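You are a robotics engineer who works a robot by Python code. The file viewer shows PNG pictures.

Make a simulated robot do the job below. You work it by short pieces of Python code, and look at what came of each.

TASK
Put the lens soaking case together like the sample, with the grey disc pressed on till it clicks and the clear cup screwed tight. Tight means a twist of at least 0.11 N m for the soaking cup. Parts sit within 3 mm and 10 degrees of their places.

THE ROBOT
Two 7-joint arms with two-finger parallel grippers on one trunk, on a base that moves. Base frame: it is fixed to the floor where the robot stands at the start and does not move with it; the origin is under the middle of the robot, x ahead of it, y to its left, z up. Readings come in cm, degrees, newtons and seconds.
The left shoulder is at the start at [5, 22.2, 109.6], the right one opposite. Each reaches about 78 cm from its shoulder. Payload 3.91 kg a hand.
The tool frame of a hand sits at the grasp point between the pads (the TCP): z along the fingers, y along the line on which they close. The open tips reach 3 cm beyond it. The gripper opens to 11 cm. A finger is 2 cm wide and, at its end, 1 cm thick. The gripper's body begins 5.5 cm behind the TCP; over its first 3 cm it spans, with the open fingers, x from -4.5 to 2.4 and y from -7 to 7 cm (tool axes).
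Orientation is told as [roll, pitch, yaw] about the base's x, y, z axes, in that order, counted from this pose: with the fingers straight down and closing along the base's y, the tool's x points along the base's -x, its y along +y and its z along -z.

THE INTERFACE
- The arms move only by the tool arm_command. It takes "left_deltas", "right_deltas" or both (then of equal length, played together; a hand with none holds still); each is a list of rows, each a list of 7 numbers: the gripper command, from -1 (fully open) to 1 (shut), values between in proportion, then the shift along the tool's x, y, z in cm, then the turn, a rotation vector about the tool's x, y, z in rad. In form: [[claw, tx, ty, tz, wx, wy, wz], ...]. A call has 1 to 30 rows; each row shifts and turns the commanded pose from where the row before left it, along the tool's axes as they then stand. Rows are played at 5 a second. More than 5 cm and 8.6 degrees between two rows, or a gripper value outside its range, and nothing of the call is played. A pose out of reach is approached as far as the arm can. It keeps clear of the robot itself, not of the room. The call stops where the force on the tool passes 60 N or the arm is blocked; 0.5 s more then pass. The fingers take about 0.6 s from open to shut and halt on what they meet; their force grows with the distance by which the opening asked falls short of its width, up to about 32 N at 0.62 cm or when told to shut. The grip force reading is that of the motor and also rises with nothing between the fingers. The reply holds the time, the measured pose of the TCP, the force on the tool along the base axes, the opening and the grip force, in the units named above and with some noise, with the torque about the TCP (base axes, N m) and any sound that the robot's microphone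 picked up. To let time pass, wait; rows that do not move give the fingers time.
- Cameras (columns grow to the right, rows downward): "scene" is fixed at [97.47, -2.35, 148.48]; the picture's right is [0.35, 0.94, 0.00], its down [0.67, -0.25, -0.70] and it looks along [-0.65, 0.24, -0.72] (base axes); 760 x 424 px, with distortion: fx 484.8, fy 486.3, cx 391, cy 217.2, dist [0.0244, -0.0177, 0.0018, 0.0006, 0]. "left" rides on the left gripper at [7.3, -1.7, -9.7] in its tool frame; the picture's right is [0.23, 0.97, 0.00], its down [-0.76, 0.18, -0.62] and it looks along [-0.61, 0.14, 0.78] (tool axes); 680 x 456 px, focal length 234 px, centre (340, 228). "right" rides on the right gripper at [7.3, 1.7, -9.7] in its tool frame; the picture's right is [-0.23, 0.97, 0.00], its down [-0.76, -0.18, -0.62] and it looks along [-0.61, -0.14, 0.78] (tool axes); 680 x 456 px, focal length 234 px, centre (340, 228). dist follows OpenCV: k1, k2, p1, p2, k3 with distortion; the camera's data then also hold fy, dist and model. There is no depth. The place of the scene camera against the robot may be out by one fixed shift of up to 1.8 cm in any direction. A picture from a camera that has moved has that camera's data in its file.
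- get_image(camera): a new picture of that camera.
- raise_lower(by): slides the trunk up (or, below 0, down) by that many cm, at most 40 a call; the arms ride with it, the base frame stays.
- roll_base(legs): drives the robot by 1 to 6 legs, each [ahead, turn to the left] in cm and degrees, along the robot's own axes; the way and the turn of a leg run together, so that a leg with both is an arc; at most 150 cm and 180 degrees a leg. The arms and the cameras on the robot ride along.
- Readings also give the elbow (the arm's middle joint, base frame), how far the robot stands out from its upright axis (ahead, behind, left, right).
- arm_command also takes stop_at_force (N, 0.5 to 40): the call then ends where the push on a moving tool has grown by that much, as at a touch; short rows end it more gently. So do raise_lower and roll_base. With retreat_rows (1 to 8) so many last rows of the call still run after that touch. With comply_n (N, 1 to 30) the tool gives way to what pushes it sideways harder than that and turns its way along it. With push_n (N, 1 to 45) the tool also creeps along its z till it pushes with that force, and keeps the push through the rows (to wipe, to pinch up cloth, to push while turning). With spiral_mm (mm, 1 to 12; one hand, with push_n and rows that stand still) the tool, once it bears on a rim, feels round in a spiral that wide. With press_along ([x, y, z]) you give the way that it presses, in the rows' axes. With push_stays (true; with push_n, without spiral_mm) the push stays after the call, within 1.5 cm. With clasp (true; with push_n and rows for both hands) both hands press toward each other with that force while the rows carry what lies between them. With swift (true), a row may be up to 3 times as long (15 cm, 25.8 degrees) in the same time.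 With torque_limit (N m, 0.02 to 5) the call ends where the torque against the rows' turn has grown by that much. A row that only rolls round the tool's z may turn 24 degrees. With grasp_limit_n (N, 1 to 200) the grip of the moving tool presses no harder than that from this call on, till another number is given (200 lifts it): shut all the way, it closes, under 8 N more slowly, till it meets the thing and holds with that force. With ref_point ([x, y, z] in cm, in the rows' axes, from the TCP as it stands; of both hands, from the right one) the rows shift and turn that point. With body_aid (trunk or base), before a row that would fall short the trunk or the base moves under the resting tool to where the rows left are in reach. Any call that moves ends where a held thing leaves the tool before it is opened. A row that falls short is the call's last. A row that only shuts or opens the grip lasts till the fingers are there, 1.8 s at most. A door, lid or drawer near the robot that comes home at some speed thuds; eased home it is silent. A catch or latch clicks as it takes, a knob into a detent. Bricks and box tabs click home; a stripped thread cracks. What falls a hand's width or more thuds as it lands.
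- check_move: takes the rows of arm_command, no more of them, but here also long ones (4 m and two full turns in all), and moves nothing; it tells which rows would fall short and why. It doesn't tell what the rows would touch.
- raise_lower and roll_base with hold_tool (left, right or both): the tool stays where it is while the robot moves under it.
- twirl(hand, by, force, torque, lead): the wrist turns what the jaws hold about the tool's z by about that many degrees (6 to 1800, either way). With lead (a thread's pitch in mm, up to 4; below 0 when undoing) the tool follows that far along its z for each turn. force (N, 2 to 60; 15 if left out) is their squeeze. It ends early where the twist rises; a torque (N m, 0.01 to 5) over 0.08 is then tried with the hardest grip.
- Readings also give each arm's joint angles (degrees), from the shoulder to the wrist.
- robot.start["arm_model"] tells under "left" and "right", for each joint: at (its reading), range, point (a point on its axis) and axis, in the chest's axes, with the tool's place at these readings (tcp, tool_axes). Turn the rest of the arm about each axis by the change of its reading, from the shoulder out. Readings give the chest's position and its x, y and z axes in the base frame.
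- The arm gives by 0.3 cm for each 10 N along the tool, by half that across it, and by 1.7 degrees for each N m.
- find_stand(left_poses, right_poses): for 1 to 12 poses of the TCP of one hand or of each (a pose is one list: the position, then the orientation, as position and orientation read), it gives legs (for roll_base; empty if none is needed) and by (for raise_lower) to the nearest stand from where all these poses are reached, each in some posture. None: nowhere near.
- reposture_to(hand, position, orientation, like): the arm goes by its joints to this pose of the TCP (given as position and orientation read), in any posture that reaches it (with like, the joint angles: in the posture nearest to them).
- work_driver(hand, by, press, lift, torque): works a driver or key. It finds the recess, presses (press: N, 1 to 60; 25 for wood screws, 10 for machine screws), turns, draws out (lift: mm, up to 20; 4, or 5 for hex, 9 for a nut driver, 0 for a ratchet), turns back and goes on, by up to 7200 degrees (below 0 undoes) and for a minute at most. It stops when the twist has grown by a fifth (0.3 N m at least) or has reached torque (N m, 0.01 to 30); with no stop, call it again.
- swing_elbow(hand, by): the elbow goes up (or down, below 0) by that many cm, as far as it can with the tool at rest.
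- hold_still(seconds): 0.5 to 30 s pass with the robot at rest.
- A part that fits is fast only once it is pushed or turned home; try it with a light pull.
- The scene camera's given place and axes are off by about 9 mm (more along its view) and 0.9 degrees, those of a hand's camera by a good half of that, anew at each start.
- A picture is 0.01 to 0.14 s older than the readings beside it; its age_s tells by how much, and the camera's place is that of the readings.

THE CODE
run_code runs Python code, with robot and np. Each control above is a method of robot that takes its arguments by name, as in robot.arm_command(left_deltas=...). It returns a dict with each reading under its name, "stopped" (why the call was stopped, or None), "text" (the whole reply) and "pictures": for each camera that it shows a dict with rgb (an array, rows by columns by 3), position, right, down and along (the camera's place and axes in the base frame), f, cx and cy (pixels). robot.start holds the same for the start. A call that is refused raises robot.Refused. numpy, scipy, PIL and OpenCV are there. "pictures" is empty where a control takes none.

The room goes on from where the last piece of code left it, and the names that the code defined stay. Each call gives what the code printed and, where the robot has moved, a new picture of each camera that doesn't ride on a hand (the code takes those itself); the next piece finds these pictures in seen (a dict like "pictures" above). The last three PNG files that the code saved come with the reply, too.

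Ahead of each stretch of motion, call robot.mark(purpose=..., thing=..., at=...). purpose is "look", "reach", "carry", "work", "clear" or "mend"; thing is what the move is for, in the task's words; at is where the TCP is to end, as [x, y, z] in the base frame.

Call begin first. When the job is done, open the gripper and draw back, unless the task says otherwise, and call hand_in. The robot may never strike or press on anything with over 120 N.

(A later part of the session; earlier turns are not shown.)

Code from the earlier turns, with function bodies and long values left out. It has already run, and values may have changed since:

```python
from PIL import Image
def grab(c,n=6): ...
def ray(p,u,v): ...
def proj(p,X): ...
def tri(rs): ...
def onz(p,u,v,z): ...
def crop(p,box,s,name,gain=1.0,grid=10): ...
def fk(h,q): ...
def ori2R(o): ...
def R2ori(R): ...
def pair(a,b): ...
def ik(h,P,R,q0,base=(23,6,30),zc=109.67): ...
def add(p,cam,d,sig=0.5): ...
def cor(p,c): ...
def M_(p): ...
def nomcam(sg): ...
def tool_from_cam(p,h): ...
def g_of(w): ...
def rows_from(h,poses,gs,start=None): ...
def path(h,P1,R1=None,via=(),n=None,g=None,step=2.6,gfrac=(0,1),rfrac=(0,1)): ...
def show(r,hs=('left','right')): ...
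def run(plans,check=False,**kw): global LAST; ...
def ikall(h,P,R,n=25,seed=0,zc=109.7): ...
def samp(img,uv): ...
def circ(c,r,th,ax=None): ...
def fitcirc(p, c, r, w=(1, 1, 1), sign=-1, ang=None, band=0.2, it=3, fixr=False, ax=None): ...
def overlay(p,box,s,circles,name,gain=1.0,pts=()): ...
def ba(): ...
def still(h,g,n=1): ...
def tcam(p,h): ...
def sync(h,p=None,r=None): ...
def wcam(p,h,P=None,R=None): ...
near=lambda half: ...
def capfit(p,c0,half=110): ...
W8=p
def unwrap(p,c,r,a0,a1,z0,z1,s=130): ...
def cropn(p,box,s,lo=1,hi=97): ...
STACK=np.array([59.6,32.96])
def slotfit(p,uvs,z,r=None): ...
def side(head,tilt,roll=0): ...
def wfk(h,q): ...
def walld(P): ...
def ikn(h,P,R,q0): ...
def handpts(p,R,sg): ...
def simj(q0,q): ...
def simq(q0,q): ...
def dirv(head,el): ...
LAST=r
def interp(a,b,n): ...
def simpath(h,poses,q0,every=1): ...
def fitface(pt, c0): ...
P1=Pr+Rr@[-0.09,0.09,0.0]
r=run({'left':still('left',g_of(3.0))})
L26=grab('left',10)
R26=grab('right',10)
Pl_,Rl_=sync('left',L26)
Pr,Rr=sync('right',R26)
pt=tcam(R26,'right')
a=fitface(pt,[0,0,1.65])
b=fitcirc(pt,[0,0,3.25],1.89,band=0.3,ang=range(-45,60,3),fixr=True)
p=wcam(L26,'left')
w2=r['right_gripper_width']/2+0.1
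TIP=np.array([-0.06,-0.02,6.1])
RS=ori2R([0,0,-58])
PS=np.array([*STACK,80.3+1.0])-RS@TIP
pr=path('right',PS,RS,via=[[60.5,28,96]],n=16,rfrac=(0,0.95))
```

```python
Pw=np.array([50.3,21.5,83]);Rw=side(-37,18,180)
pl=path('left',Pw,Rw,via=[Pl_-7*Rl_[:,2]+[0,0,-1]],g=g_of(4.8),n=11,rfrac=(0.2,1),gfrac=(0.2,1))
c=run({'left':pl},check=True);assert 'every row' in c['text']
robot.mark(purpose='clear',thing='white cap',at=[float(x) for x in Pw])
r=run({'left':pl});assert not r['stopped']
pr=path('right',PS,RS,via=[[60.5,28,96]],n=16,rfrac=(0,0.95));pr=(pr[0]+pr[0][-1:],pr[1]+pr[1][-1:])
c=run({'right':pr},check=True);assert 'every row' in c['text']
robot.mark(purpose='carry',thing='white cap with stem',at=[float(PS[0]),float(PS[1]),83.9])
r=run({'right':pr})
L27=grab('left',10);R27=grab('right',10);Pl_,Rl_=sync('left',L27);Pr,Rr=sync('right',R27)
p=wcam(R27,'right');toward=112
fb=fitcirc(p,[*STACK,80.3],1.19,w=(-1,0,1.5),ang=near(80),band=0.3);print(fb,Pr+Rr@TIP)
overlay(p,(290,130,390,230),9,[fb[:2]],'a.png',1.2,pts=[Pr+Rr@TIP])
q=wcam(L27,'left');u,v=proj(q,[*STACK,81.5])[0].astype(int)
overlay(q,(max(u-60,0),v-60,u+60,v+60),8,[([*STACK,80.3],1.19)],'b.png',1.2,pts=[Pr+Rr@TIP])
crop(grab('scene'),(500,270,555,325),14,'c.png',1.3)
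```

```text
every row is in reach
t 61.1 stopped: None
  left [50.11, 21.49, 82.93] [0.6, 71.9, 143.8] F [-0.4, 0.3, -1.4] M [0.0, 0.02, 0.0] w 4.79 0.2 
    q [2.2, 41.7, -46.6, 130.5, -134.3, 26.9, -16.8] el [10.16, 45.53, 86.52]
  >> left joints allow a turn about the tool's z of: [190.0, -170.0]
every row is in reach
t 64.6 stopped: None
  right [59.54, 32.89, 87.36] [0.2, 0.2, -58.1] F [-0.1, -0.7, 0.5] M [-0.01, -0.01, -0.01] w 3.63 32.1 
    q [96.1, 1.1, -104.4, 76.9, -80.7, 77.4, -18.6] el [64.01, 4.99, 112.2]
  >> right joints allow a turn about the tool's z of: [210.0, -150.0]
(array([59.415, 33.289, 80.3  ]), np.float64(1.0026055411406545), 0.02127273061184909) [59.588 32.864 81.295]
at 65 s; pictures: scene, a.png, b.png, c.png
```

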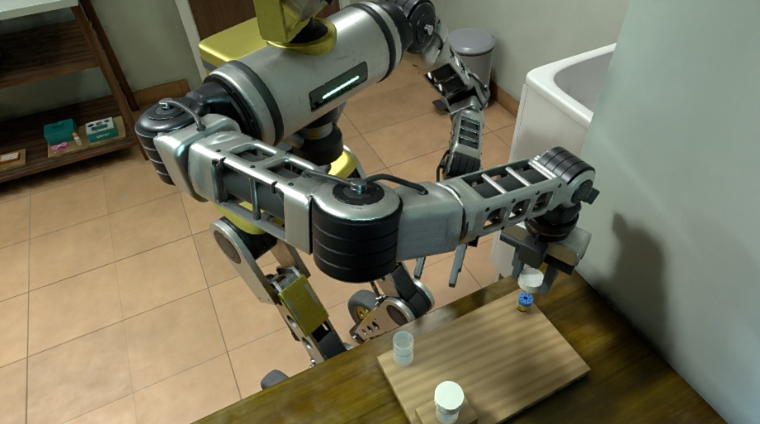

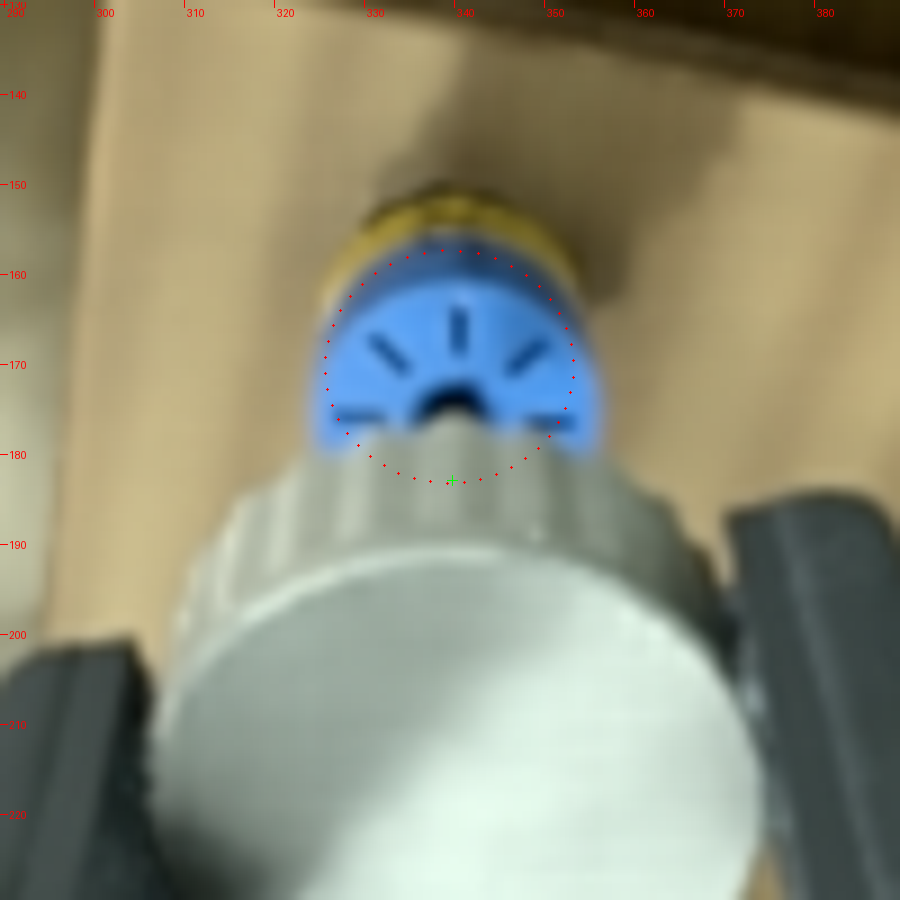

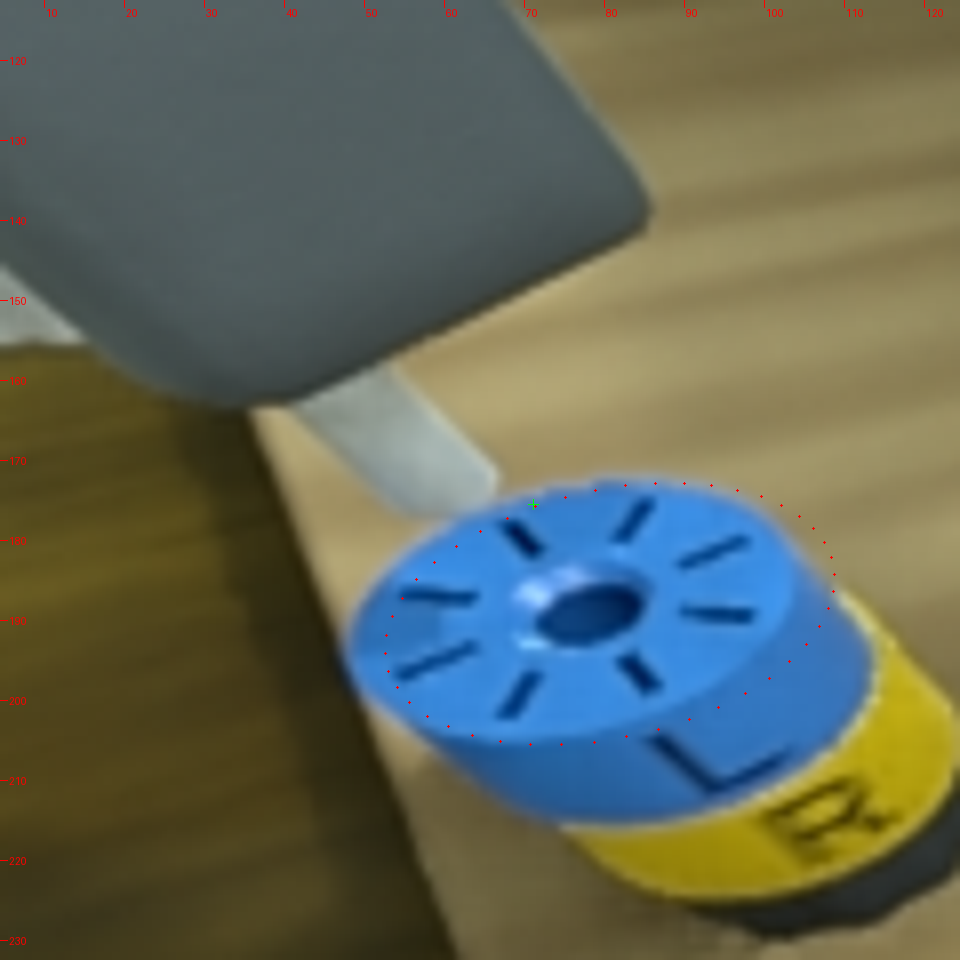

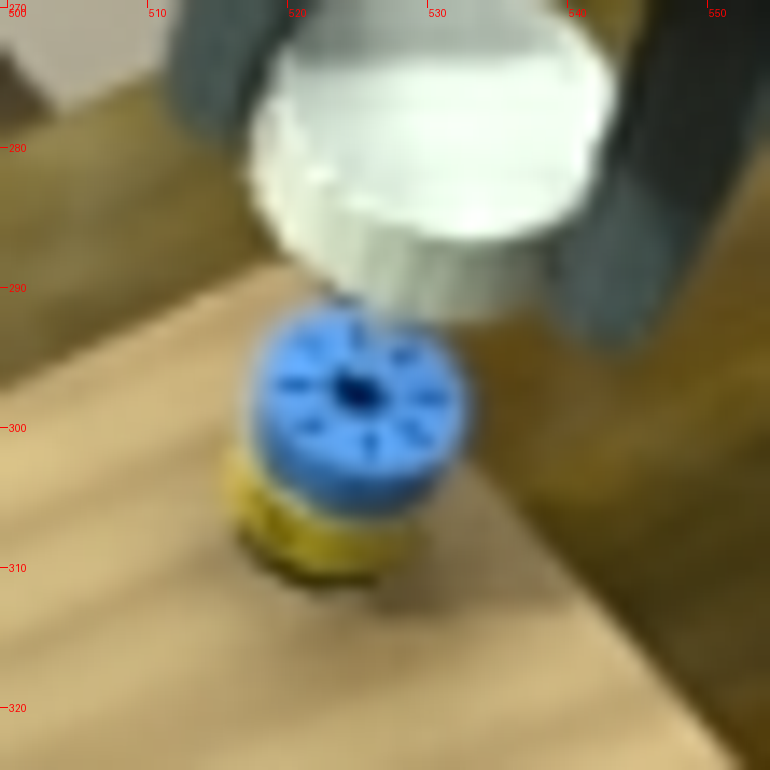

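```python
def lat(q,uv,c):
    o,d=ray(q,*uv);n=np.array([-d[1],d[0]]);n/=np.linalg.norm(n)
    t=((np.array(c[:2])-o[:2])@d[:2])/(d[:2]@d[:2])
    return round(float((o[:2]-c[:2])@n),3),round(float(o[2]+t*d[2]),2),n
fl=fitcirc(q,onz(q,77.5,188.3,80.3),1.19,w=(0,0.5,1),band=0.15);print(fl)
print('hole',lat(q,(77.5,188.3),fl[0]),'tip',lat(q,(61,175),fl[0]),'stem',lat(q,(47.3,160.2),fl[0]))
fyl=fitcirc(q,[*fl[0][:2],78.5],1.19,w=(1,1,-1),ang=range(125,280,4),fixr=True);print('yellow bottom',fyl)
fgl=fitcirc(q,[*fl[0][:2],77.77],0.98,w=(1,1,0),sign=1,ang=range(140,265,3),fixr=True);print('grey bottom',fgl)
fb=fitcirc(p,[*STACK,80.3],1.19,w=(0,0.5,1),ang=near(95),band=0.25);print(fb,Pr+Rr@TIP)
crop(L27,(30,145,140,245),9,'a.png',1.3,10)
```

```text
(array([59.738, 33.158, 80.3  ]), np.float64(1.2071990997928994), 0.013512373012648737)
hole (-0.004, 80.25, array([-0.359,  0.933])) tip (0.067, 81.35, array([-0.363,  0.932])) stem (0.007, 82.32, array([-0.359,  0.933]))
yellow bottom (array([59.522, 32.997, 78.5  ]), 1.19, 0.013060241699421216)
grey bottom (array([59.42 , 33.001, 77.77 ]), 0.98, 0.01834892494405499)
(array([59.605, 32.886, 80.3  ]), np.float64(1.1964832441143802), 0.0055838566340187246) [59.588 32.864 81.295]
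at 65 s; pictures: a.png
```

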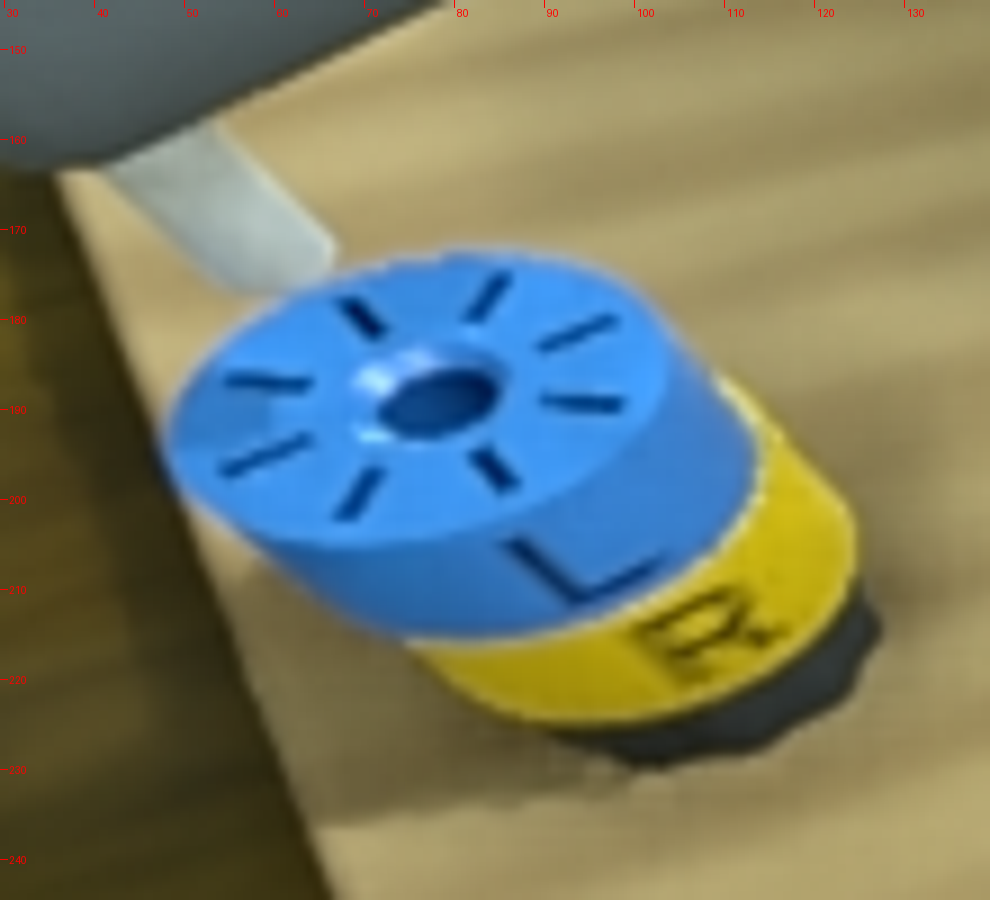

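```python
robot.mark(purpose='work',thing='cap stem through the baskets into the grey disc',at=[float(Pr[0]),float(Pr[1]),83.9])
r=run({'right':path('right',Pr+[-0.03,-0.03,-0.8],Rr,n=2)},stop_at_force=3)
L28=grab('left',10);R28=grab('right',10);Pr,Rr=sync('right',R28)
p=wcam(R28,'right');q['rgb']=L28['rgb']
fb=fitcirc(p,[*STACK,80.3],1.19,w=(0,0.5,1),ang=near(75),band=0.2,fixr=True);print(fb,Pr+Rr@TIP)
overlay(q,(30,145,140,245),9,[fl[:2]],'a.png',1.3,pts=[fl[0]+[0,0,z] for z in (0,0.5,1,1.5)])
overlay(p,(290,130,390,230),7,[fb[:2]],'b.png',1.2,pts=[Pr+Rr@TIP])
```

```text
t 65.4 stopped: None
  right [59.49, 32.95, 86.53] [0.2, 0.3, -58.1] F [0.0, -0.5, -0.2] M [0.0, 0.01, 0.01] w 3.63 31.9 
    q [95.2, 0.8, -104.9, 76.7, -81.3, 76.6, -18.5] el [63.98, 4.98, 111.53]
  >> right joints allow a turn about the tool's z of: [210.0, -150.0]
(array([59.508, 32.941, 80.3  ]), 1.19, 0.038684855923714734) [59.55  32.907 80.461]
at 65 s; pictures: scene, a.png, b.png
```

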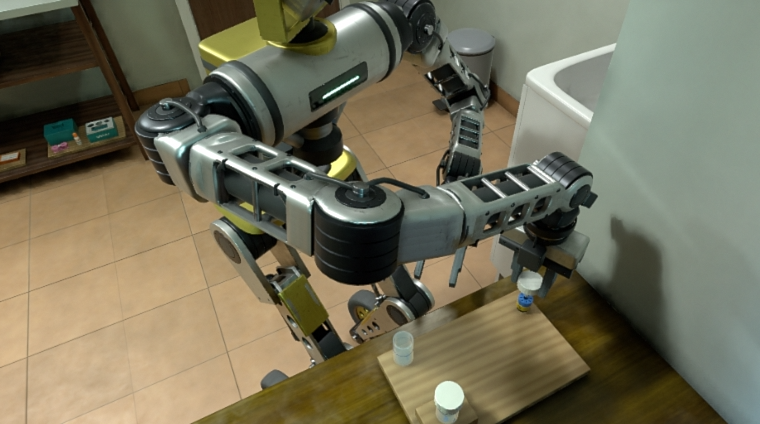

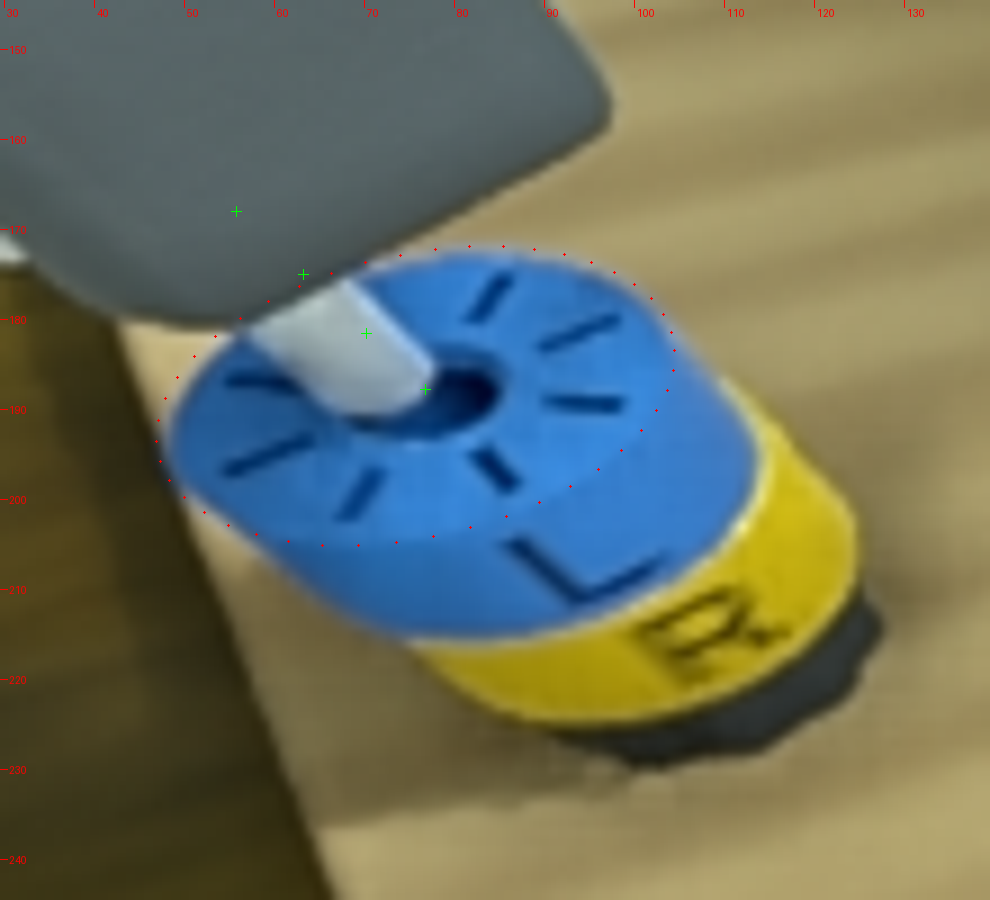

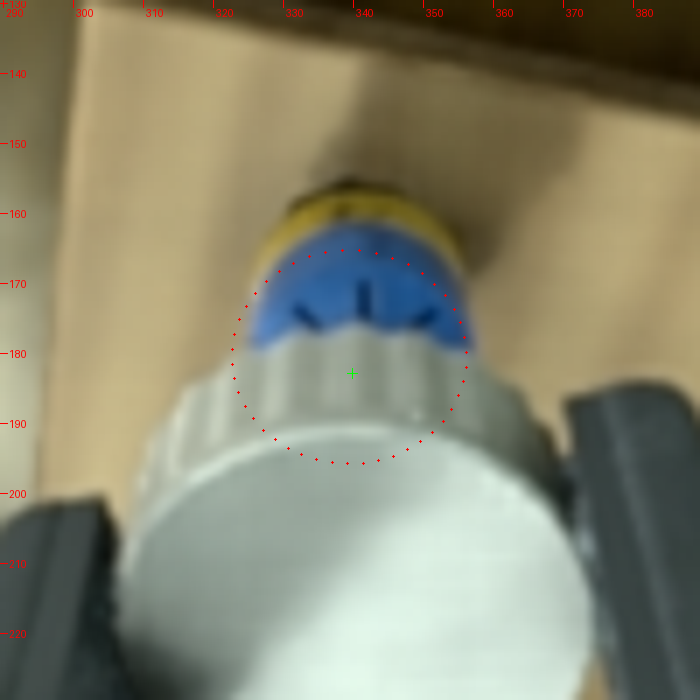

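```python
d=-0.08*np.array([-0.36,0.933])+0.03*np.array([0.933,0.36])
zs=np.r_[Pr[2]-0.1,np.arange(Pr[2]-0.35,83.9,-0.28)]
r=run({'right':([(np.array([Pr[0]+d[0],Pr[1]+d[1],z]),Rr) for z in zs],[1.0]*len(zs))},stop_at_force=4)
L29=grab('left',10);R29=grab('right',10);Pr,Rr=sync('right',R29);print(Pr+Rr@TIP)
q['rgb']=L29['rgb']
overlay(q,(30,145,140,245),9,[fl[:2],fgl[:2]],'a.png',1.3)
crop(R29,(290,150,390,250),7,'b.png',1.2)
```

```text
t 67.8 stopped: None
  right [59.81, 32.86, 84.06] [0.2, 0.3, -58.1] F [-0.3, -0.7, 0.7] M [0.02, 0.01, 0.04] w 3.63 31.6 
    q [92.6, 0.5, -106.5, 75.7, -83.1, 74.4, -18.8] el [64.42, 5.37, 110.39]
  >> right joints allow a turn about the tool's z of: [190.0, -150.0]
[59.832 32.826 77.983]
at 68 s; pictures: scene, a.png, b.png
```

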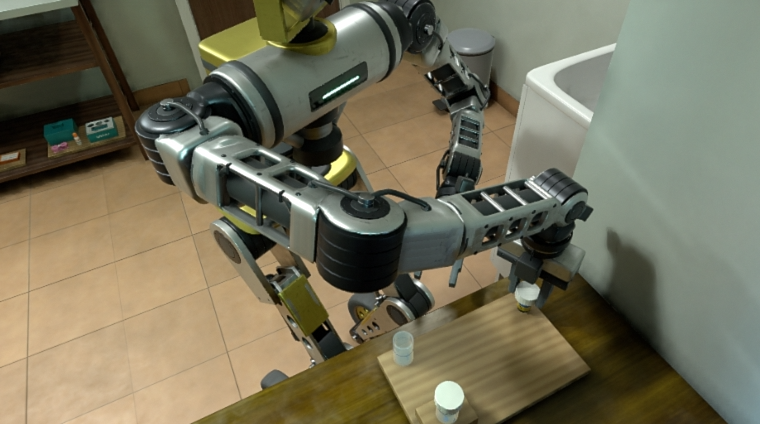

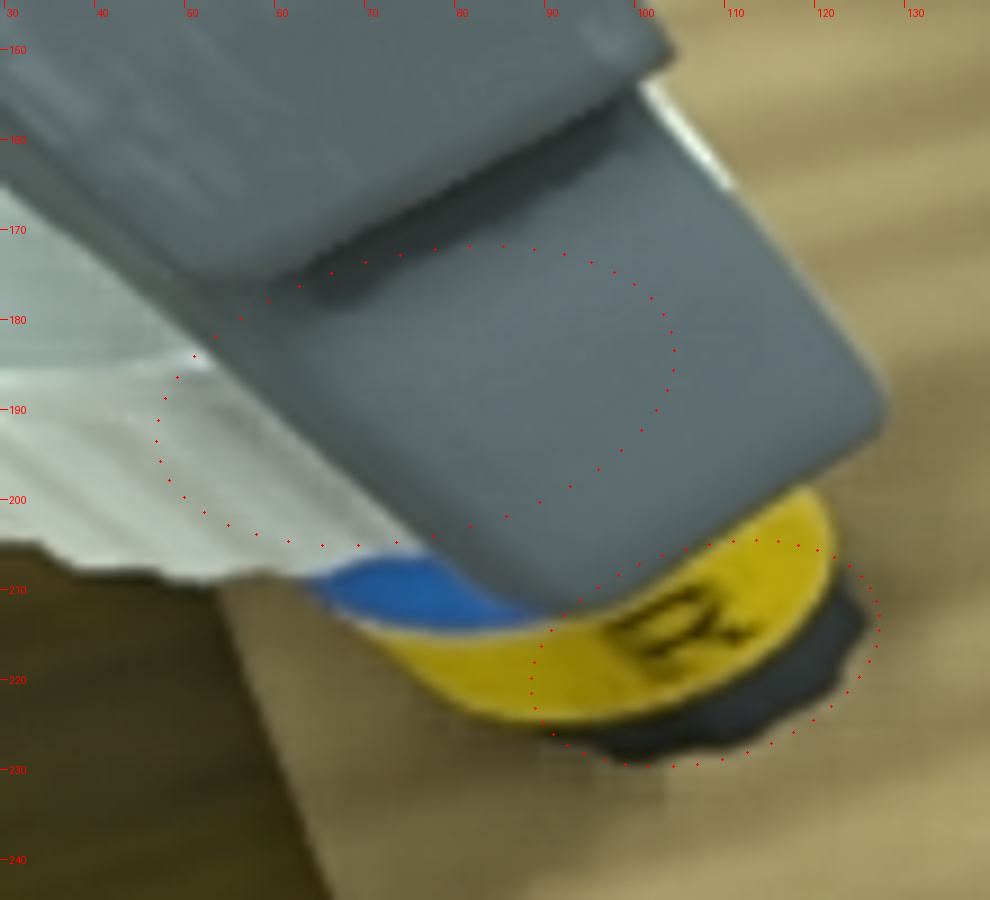

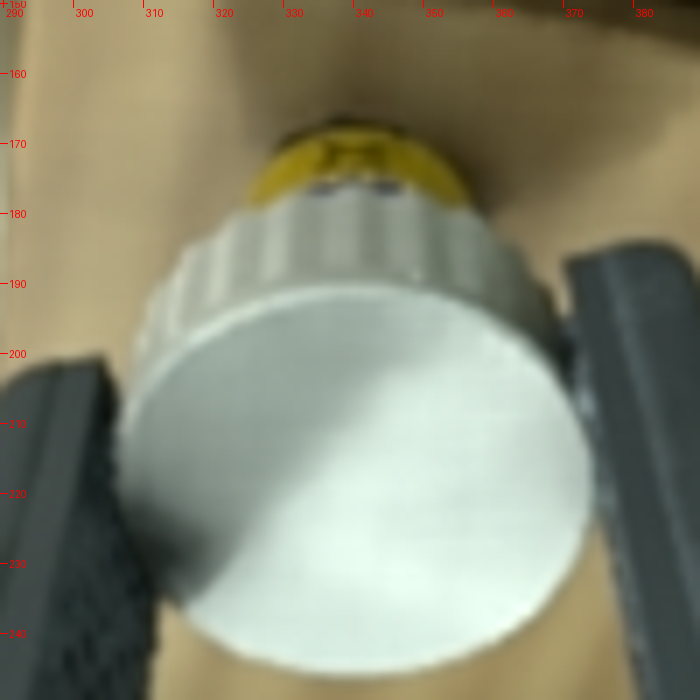

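```python
r=run({'right':still('right',1.0,6)},push_n=18)
print(r['text'][-500:])
L30=grab('left',10);R30=grab('right',10);Pr,Rr=sync('right',R30);print(Pr+Rr@TIP)
q['rgb']=L30['rgb']
overlay(q,(30,145,140,245),9,[fl[:2],fgl[:2]],'a.png',1.3)
crop(R30,(290,150,390,250),7,'b.png',1.2)
```

```text
t 69.4 stopped: None
  right [59.63, 32.8, 83.81] [0.2, 0.2, -58.1] F [-0.2, -2.4, 16.3] M [-0.19, -0.01, 0.0] w 3.63 31.6 
    q [92.2, 0.2, -106.7, 75.1, -83.4, 74.3, -18.9] el [64.08, 5.55, 110.25]
  >> left_mean force: [-0.16, -0.07, 0.01]
  >> right_mean force: [-0.2, -2.09, 14.54]
  >> right joints allow a turn about the tool's z of: [190.0, -150.0]
  >> heard: snap
nt: [-0.19, -0.01, 0.0]
right_gripper_width: 3.63
right_finger_force: 31.6
right_joint angles: [92.2, 0.2, -106.7, 75.1, -83.4, 74.3, -18.9]
right_elbow: [64.08, 5.55, 110.25]
right joints allow a turn about the tool's z of: [190.0, -150.0]
trunk travel left (down, up): [-33.8, 14.4]
robot x, y, heading: [23.83, 6.04, 29.3]
stands out: [50.1, 29.3, 48.2, 29.3]
chest position: [23.72, 6.06, 109.6]
chest axes: [[0.8724, 0.4887, 0.0014], [-0.4887, 0.8724, 0.0003], [-0.001, -0.001, 1.0]]
heard: snap
[59.7   32.781 77.693]
at 69 s; pictures: scene, a.png, b.png
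```

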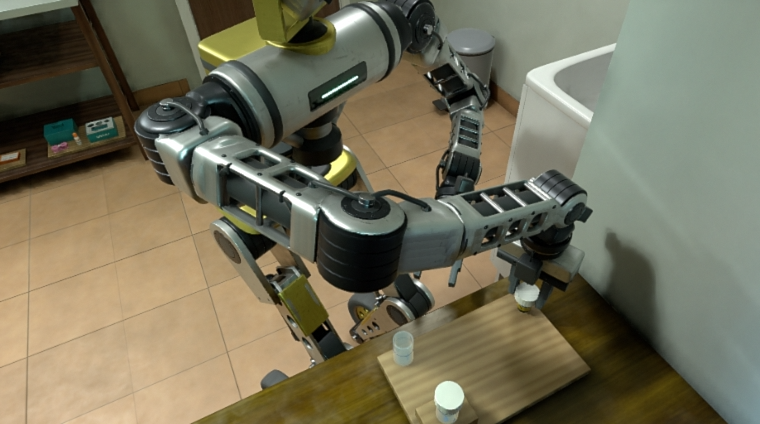

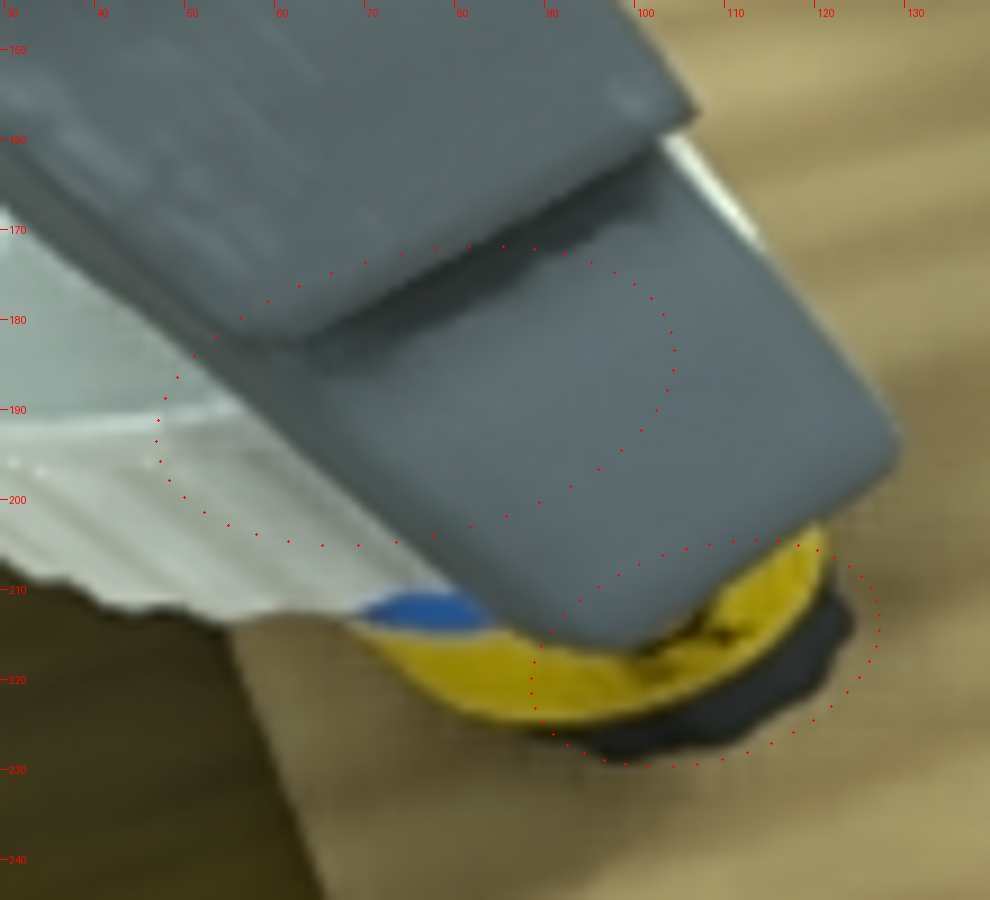

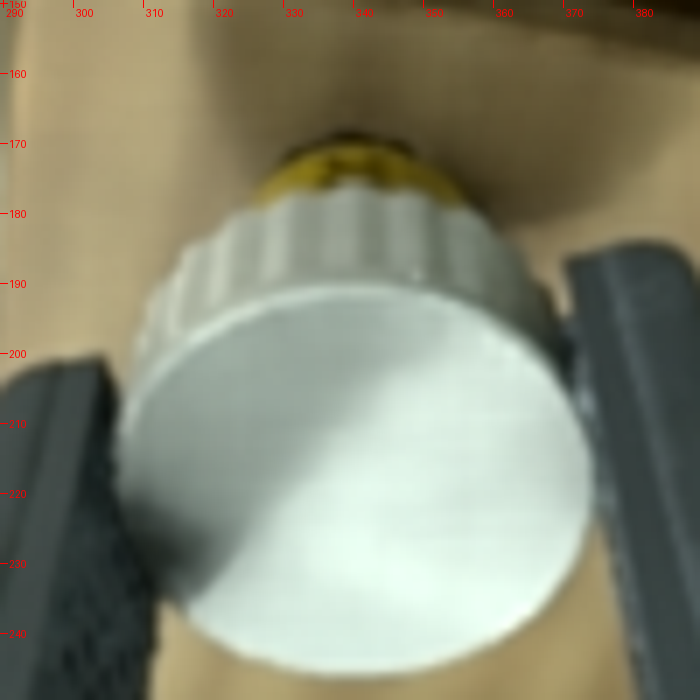

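```python
robot.mark(purpose='carry',thing='cap with baskets and grey disc',at=[61.1,10.9,86])
r=run({'right':path('right',Pr+[0,0,2.0],Rr,n=3)})
L31=grab('left',10);R31=grab('right',10);Pr,Rr=sync('right',R31);print(Pr+Rr@TIP)
q['rgb']=L31['rgb']
overlay(q,(10,130,140,245),8,[fgl[:2]],'a.png',1.3)
CUP=np.array([61.05,10.85])
a=overlay(W8,(180,215,270,315),7,[([*CUP,77.77],1.55),([*CUP,82.85],1.55)],None,1.2)
u,v=proj(q,[*CUP,80.3])[0].astype(int)
b=overlay(q,(u-45,v-50,u+45,v+50),7,[([*CUP,77.77],1.55),([*CUP,82.85],1.55)],None,1.2)
im=Image.new('RGB',(1260,700));im.paste(a,(0,0));im.paste(b,(630,0));im.save('b.png')
```

```text
t 70.5 stopped: None
  right [59.76, 32.84, 84.88] [0.2, 0.3, -58.1] F [1.0, -0.5, -0.7] M [0.03, -0.01, 0.0] w 3.63 31.5 
    q [93.4, 0.7, -105.9, 76.1, -82.7, 75.2, -18.8] el [64.14, 4.88, 110.89]
  >> right joints allow a turn about the tool's z of: [190.0, -150.0]
[59.804 32.854 78.807]
at 70 s; pictures: scene, a.png, b.png
```

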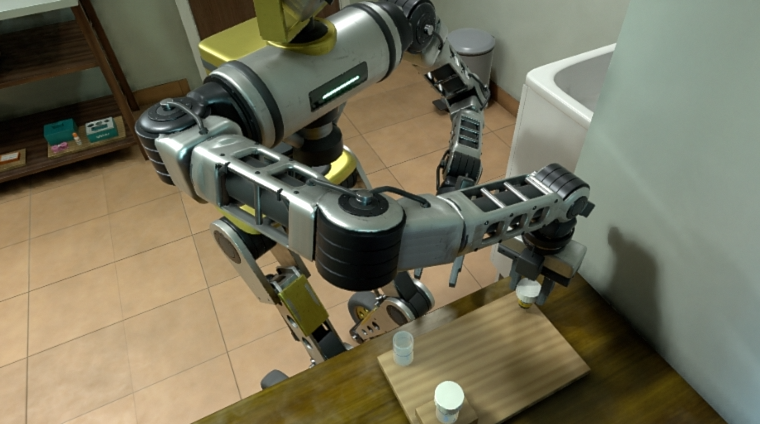

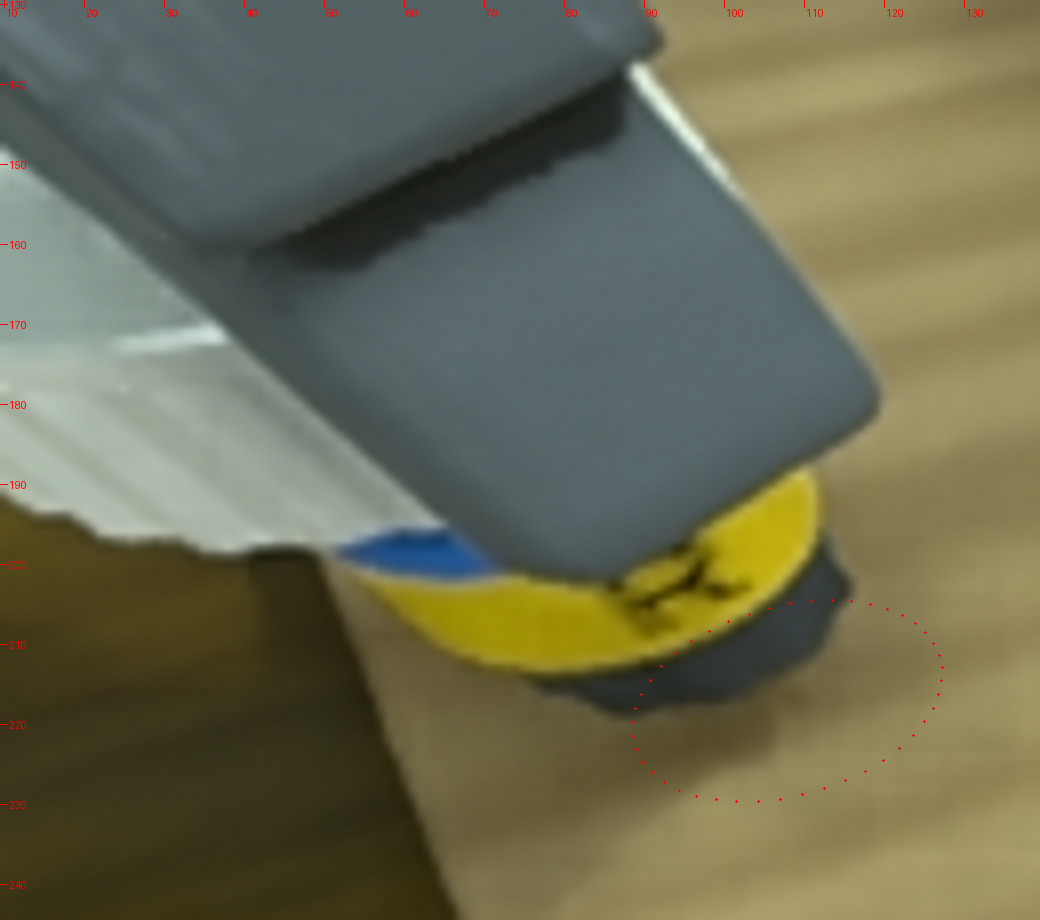

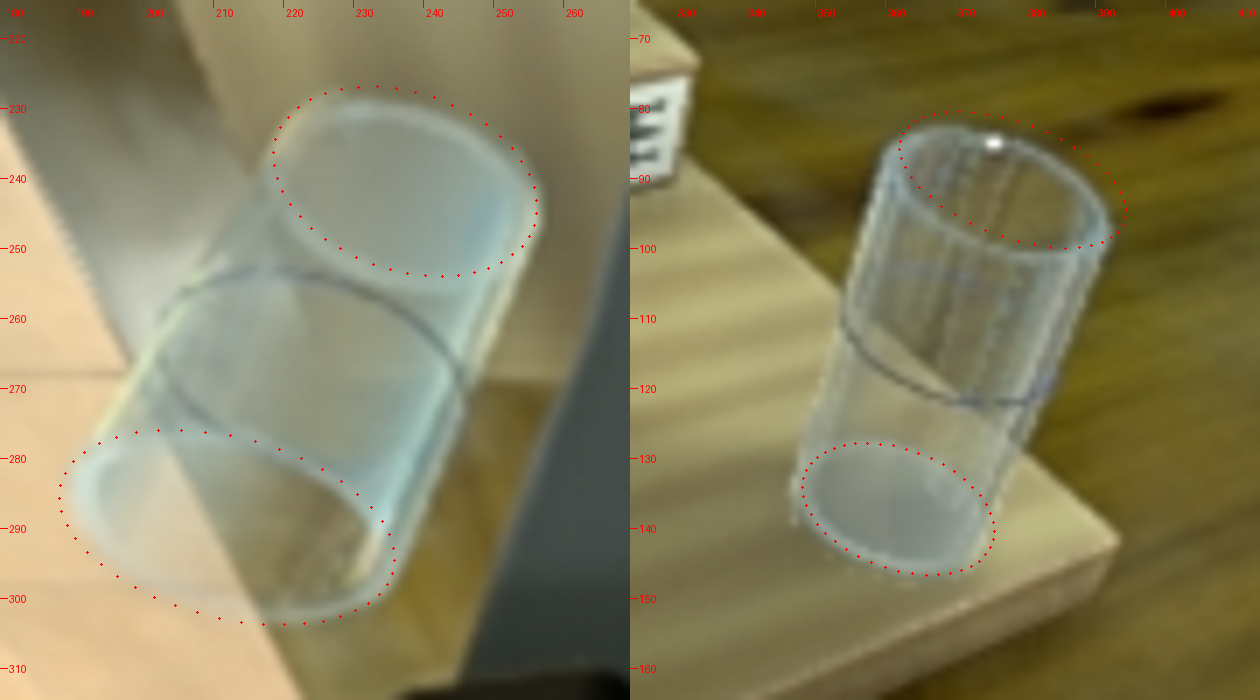

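```python
c2=onz(q,393.5,141.5,77.77);print('board thickness',c2,lat(q,(391.5,147.7),c2))
CUP=np.array([61.15,10.87])
Rcup=side(-44,17.5,180);Pcup=np.array([*CUP,79.6])-2.05*Rcup[:,2]
RT=ori2R([0,0,-105]);PT=np.array([*CUP,82.8+1.2])-RT@TIP
n=16
pr=path('right',PT,RT,via=[Pr+[2,-3,7.5],[68,17,92]],n=n)
pl=path('left',Pcup-3.5*Rcup[:,2],Rcup,n=n,g=g_of(4.6))
print(np.array([p_+R_@TIP for p_,R_ in pr[0]]).round(1)[::2])
c=run({'left':pl,'right':pr},check=True);assert 'every row' in c['text']
r=run({'left':pl,'right':pr})
L32=grab('left',10);R32=grab('right',10);Pl_,Rl_=sync('left',L32);Pr,Rr=sync('right',R32)
q=wcam(L32,'left');p=wcam(R32,'right')
overlay(q,(280,10,440,240),4.5,[([*CUP,77.77],1.52),([*CUP,82.75],1.52)],'a.png',1.2,pts=[Pr+Rr@TIP])
overlay(p,(280,110,420,230),7,[([*CUP,77.77],1.52),([*CUP,82.75],1.52)],'b.png',1.2)
crop(grab('scene'),(340,200,500,400),5,'c.png',1.3)
```

```text
board thickness [59.289  7.565 77.77 ] (-0.107, 76.96, array([0.831, 0.557]))
[[60.  32.5 79.5]
 [60.8 31.1 81.5]
 [62.1 28.4 83.3]
 [63.3 24.9 84.6]
 [64.2 20.8 85.1]
 [64.2 16.8 85.1]
 [63.2 13.5 84.6]
 [61.7 11.4 84.2]]
every row is in reach
t 74.2 stopped: None
  left [57.27, 14.42, 81.3] [0.2, 72.6, 136.2] F [-0.1, -0.1, 0.1] M [0.0, 0.01, 0.05] w 4.79 0.0 
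    q [16.1, 24.4, -56.9, 114.0, -131.1, 30.5, -22.3] el [19.91, 41.64, 83.12]
  right [61.17, 10.89, 90.13] [0.3, -0.4, -104.7] F [0.1, 0.0, -0.6] M [-0.02, 0.02, 0.02] w 3.63 32.0 
    q [106.9, 42.7, -109.7, 123.9, -84.0, 77.0, 32.3] el [67.77, -16.28, 115.66]
  >> left joints allow a turn about the tool's z of: [200.0, -100.0]
  >> right joints allow a turn about the tool's z of: [140.0, -200.0]
at 74 s; pictures: scene, a.png, b.png, c.png
```

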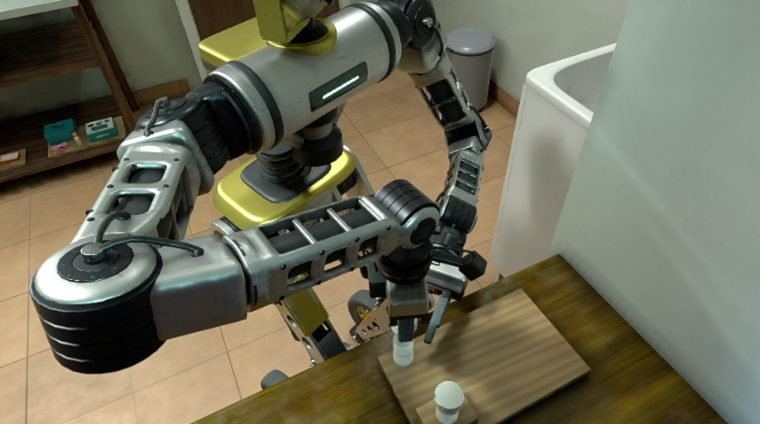

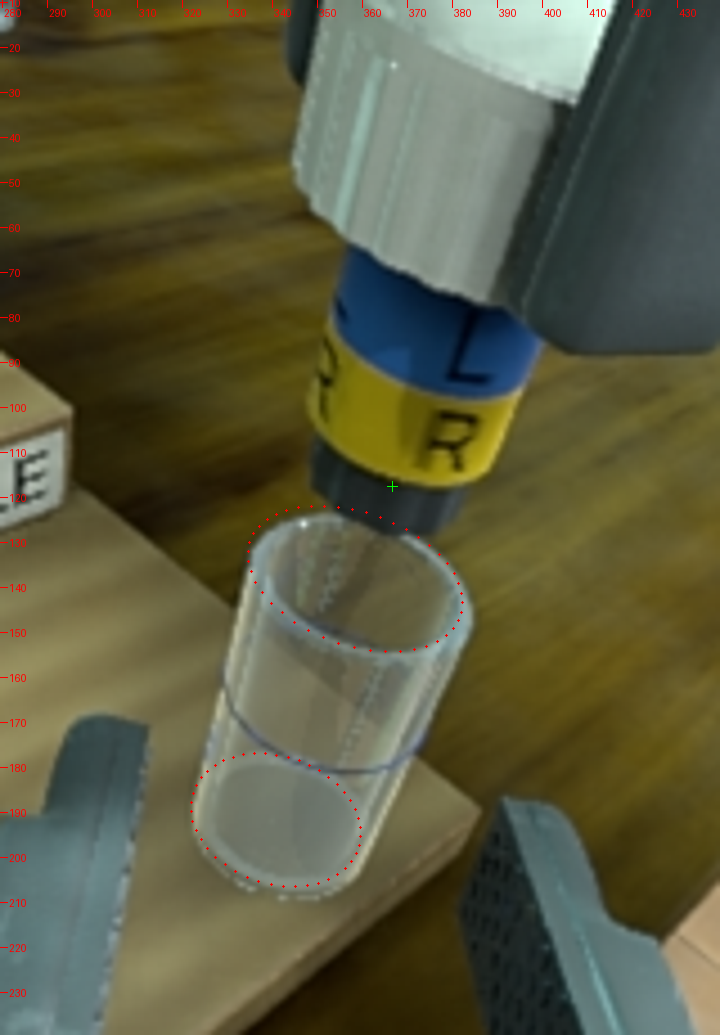

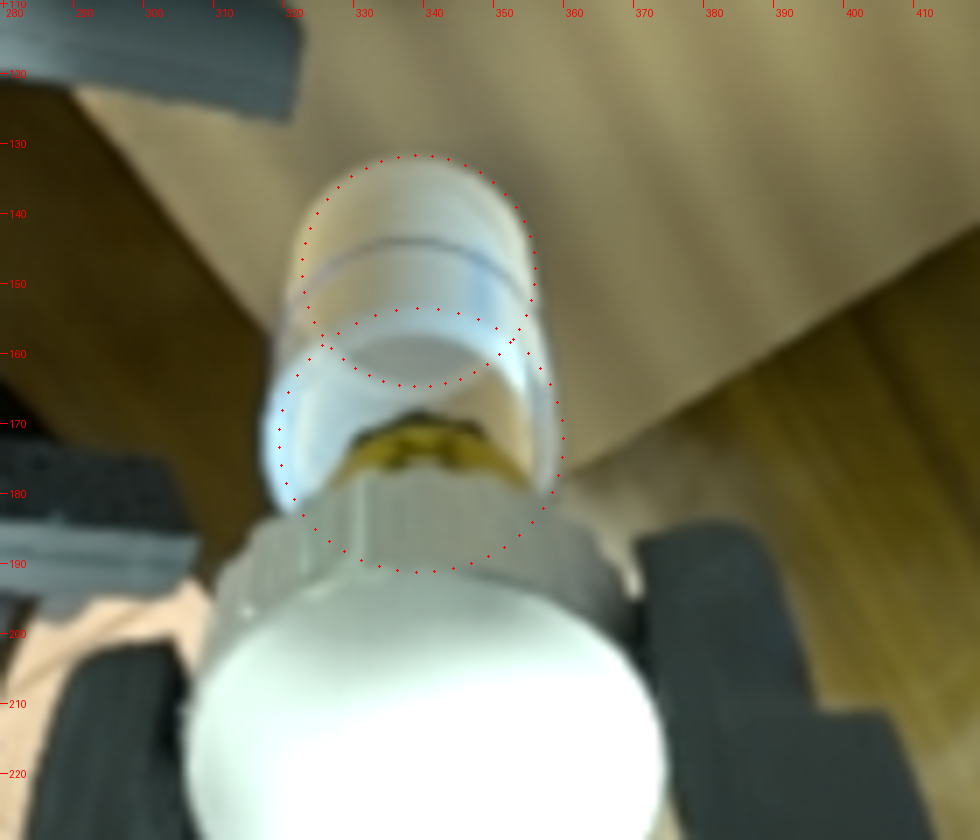

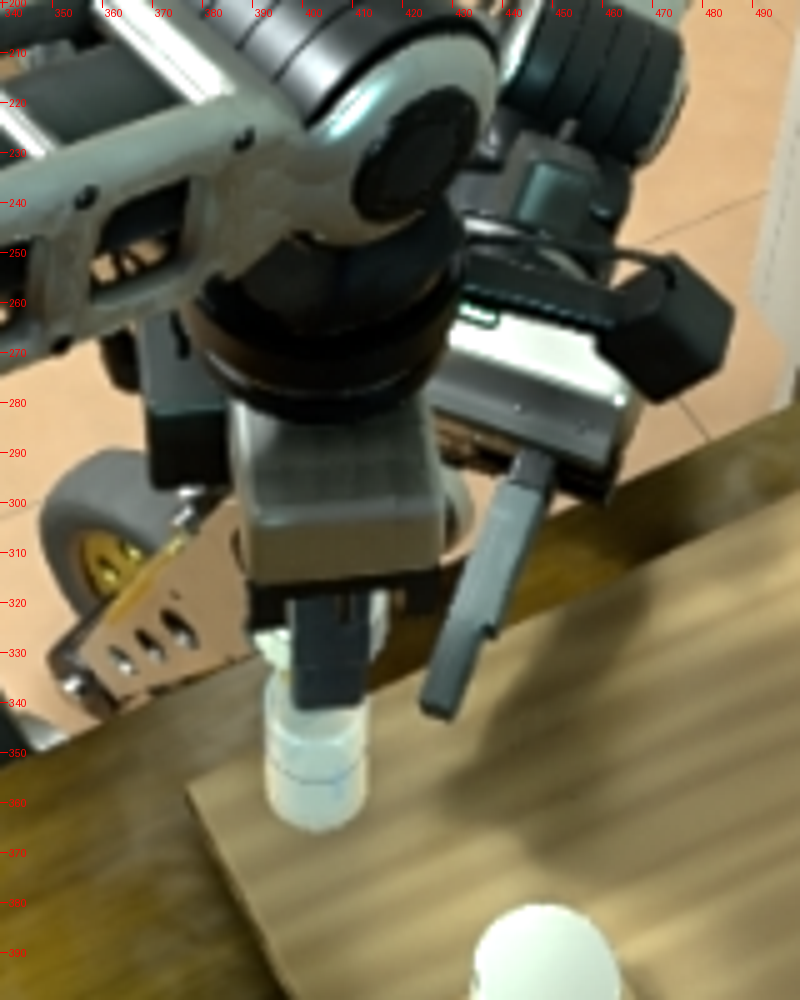

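```python
CUP=np.array([61.07,10.85])
Pcup=np.array([*CUP,79.68])-2.05*Rl_[:,2]
robot.mark(purpose='reach',thing='clear cup',at=[float(x) for x in Pcup])
r=run({'left':path('left',Pcup,Rl_,n=3)},stop_at_force=5)
L33=grab('left',6);Pl_,Rl_=sync('left',L33);q=wcam(L33,'left')
fc=fitcirc(q,[*CUP,82.75],1.53,w=(0,0,1),band=0.25,ang=range(-150,60,4));off=Rl_.T@(np.array([*fc[0][:2],79.65])-Pl_);print(fc,off)
if not r['stopped'] and abs(off[1])<0.25:
    r=run({'left':still('left',1.0)})
L34=grab('left',10);R34=grab('right',10);Pl_,Rl_=sync('left',L34);Pr,Rr=sync('right',R34)
q=wcam(L34,'left');p=wcam(R34,'right')
fc=fitcirc(q,[*CUP,82.75],1.53,w=(0,0,1),band=0.25,ang=range(-150,60,4));print(fc,Pr+Rr@TIP)
c=fc[0][:2]
overlay(q,(290,30,450,260),4.5,[([*c,77.77],1.53),([*c,82.75],1.53),([*c,84.0],1.0),([*c,84.75],1.2)],'a.png',1.2)
overlay(p,(280,110,420,230),7,[([*CUP,77.77],1.53),([*CUP,82.75],1.53)],'b.png',1.1)
```

```text
t 75.9 stopped: None
  left [59.53, 12.36, 80.23] [0.2, 72.5, 136.2] F [0.3, -0.6, -0.3] M [-0.04, 0.0, 0.0] w 4.79 0.1 
    q [17.4, 18.4, -58.3, 107.7, -132.7, 30.2, -23.2] el [21.91, 39.53, 82.58]
  >> left joints allow a turn about the tool's z of: [200.0, -70.0]
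(array([60.958, 10.985, 82.75 ]), np.float64(1.5608241936351017), 0.00716974185589303) [0.035 0.009 2.026]
t 77.2 stopped: None
  left [59.53, 12.31, 80.32] [0.2, 72.6, 136.2] F [-0.9, 0.6, 0.0] M [0.0, -0.01, -0.01] w 2.97 25.7 
    q [17.3, 18.2, -58.2, 107.8, -133.0, 30.4, -23.0] el [22.07, 39.51, 82.21]
  >> left_mean force: [0.14, 0.22, 0.0]
  >> right_mean force: [-0.01, -0.01, -0.06]
  >> left joints allow a turn about the tool's z of: [200.0, -70.0]
(array([61.009, 10.97 , 82.75 ]), np.float64(1.573929994028286), 0.005413631735420976) [61.091 10.862 84.072]
at 77 s; pictures: scene, a.png, b.png
```

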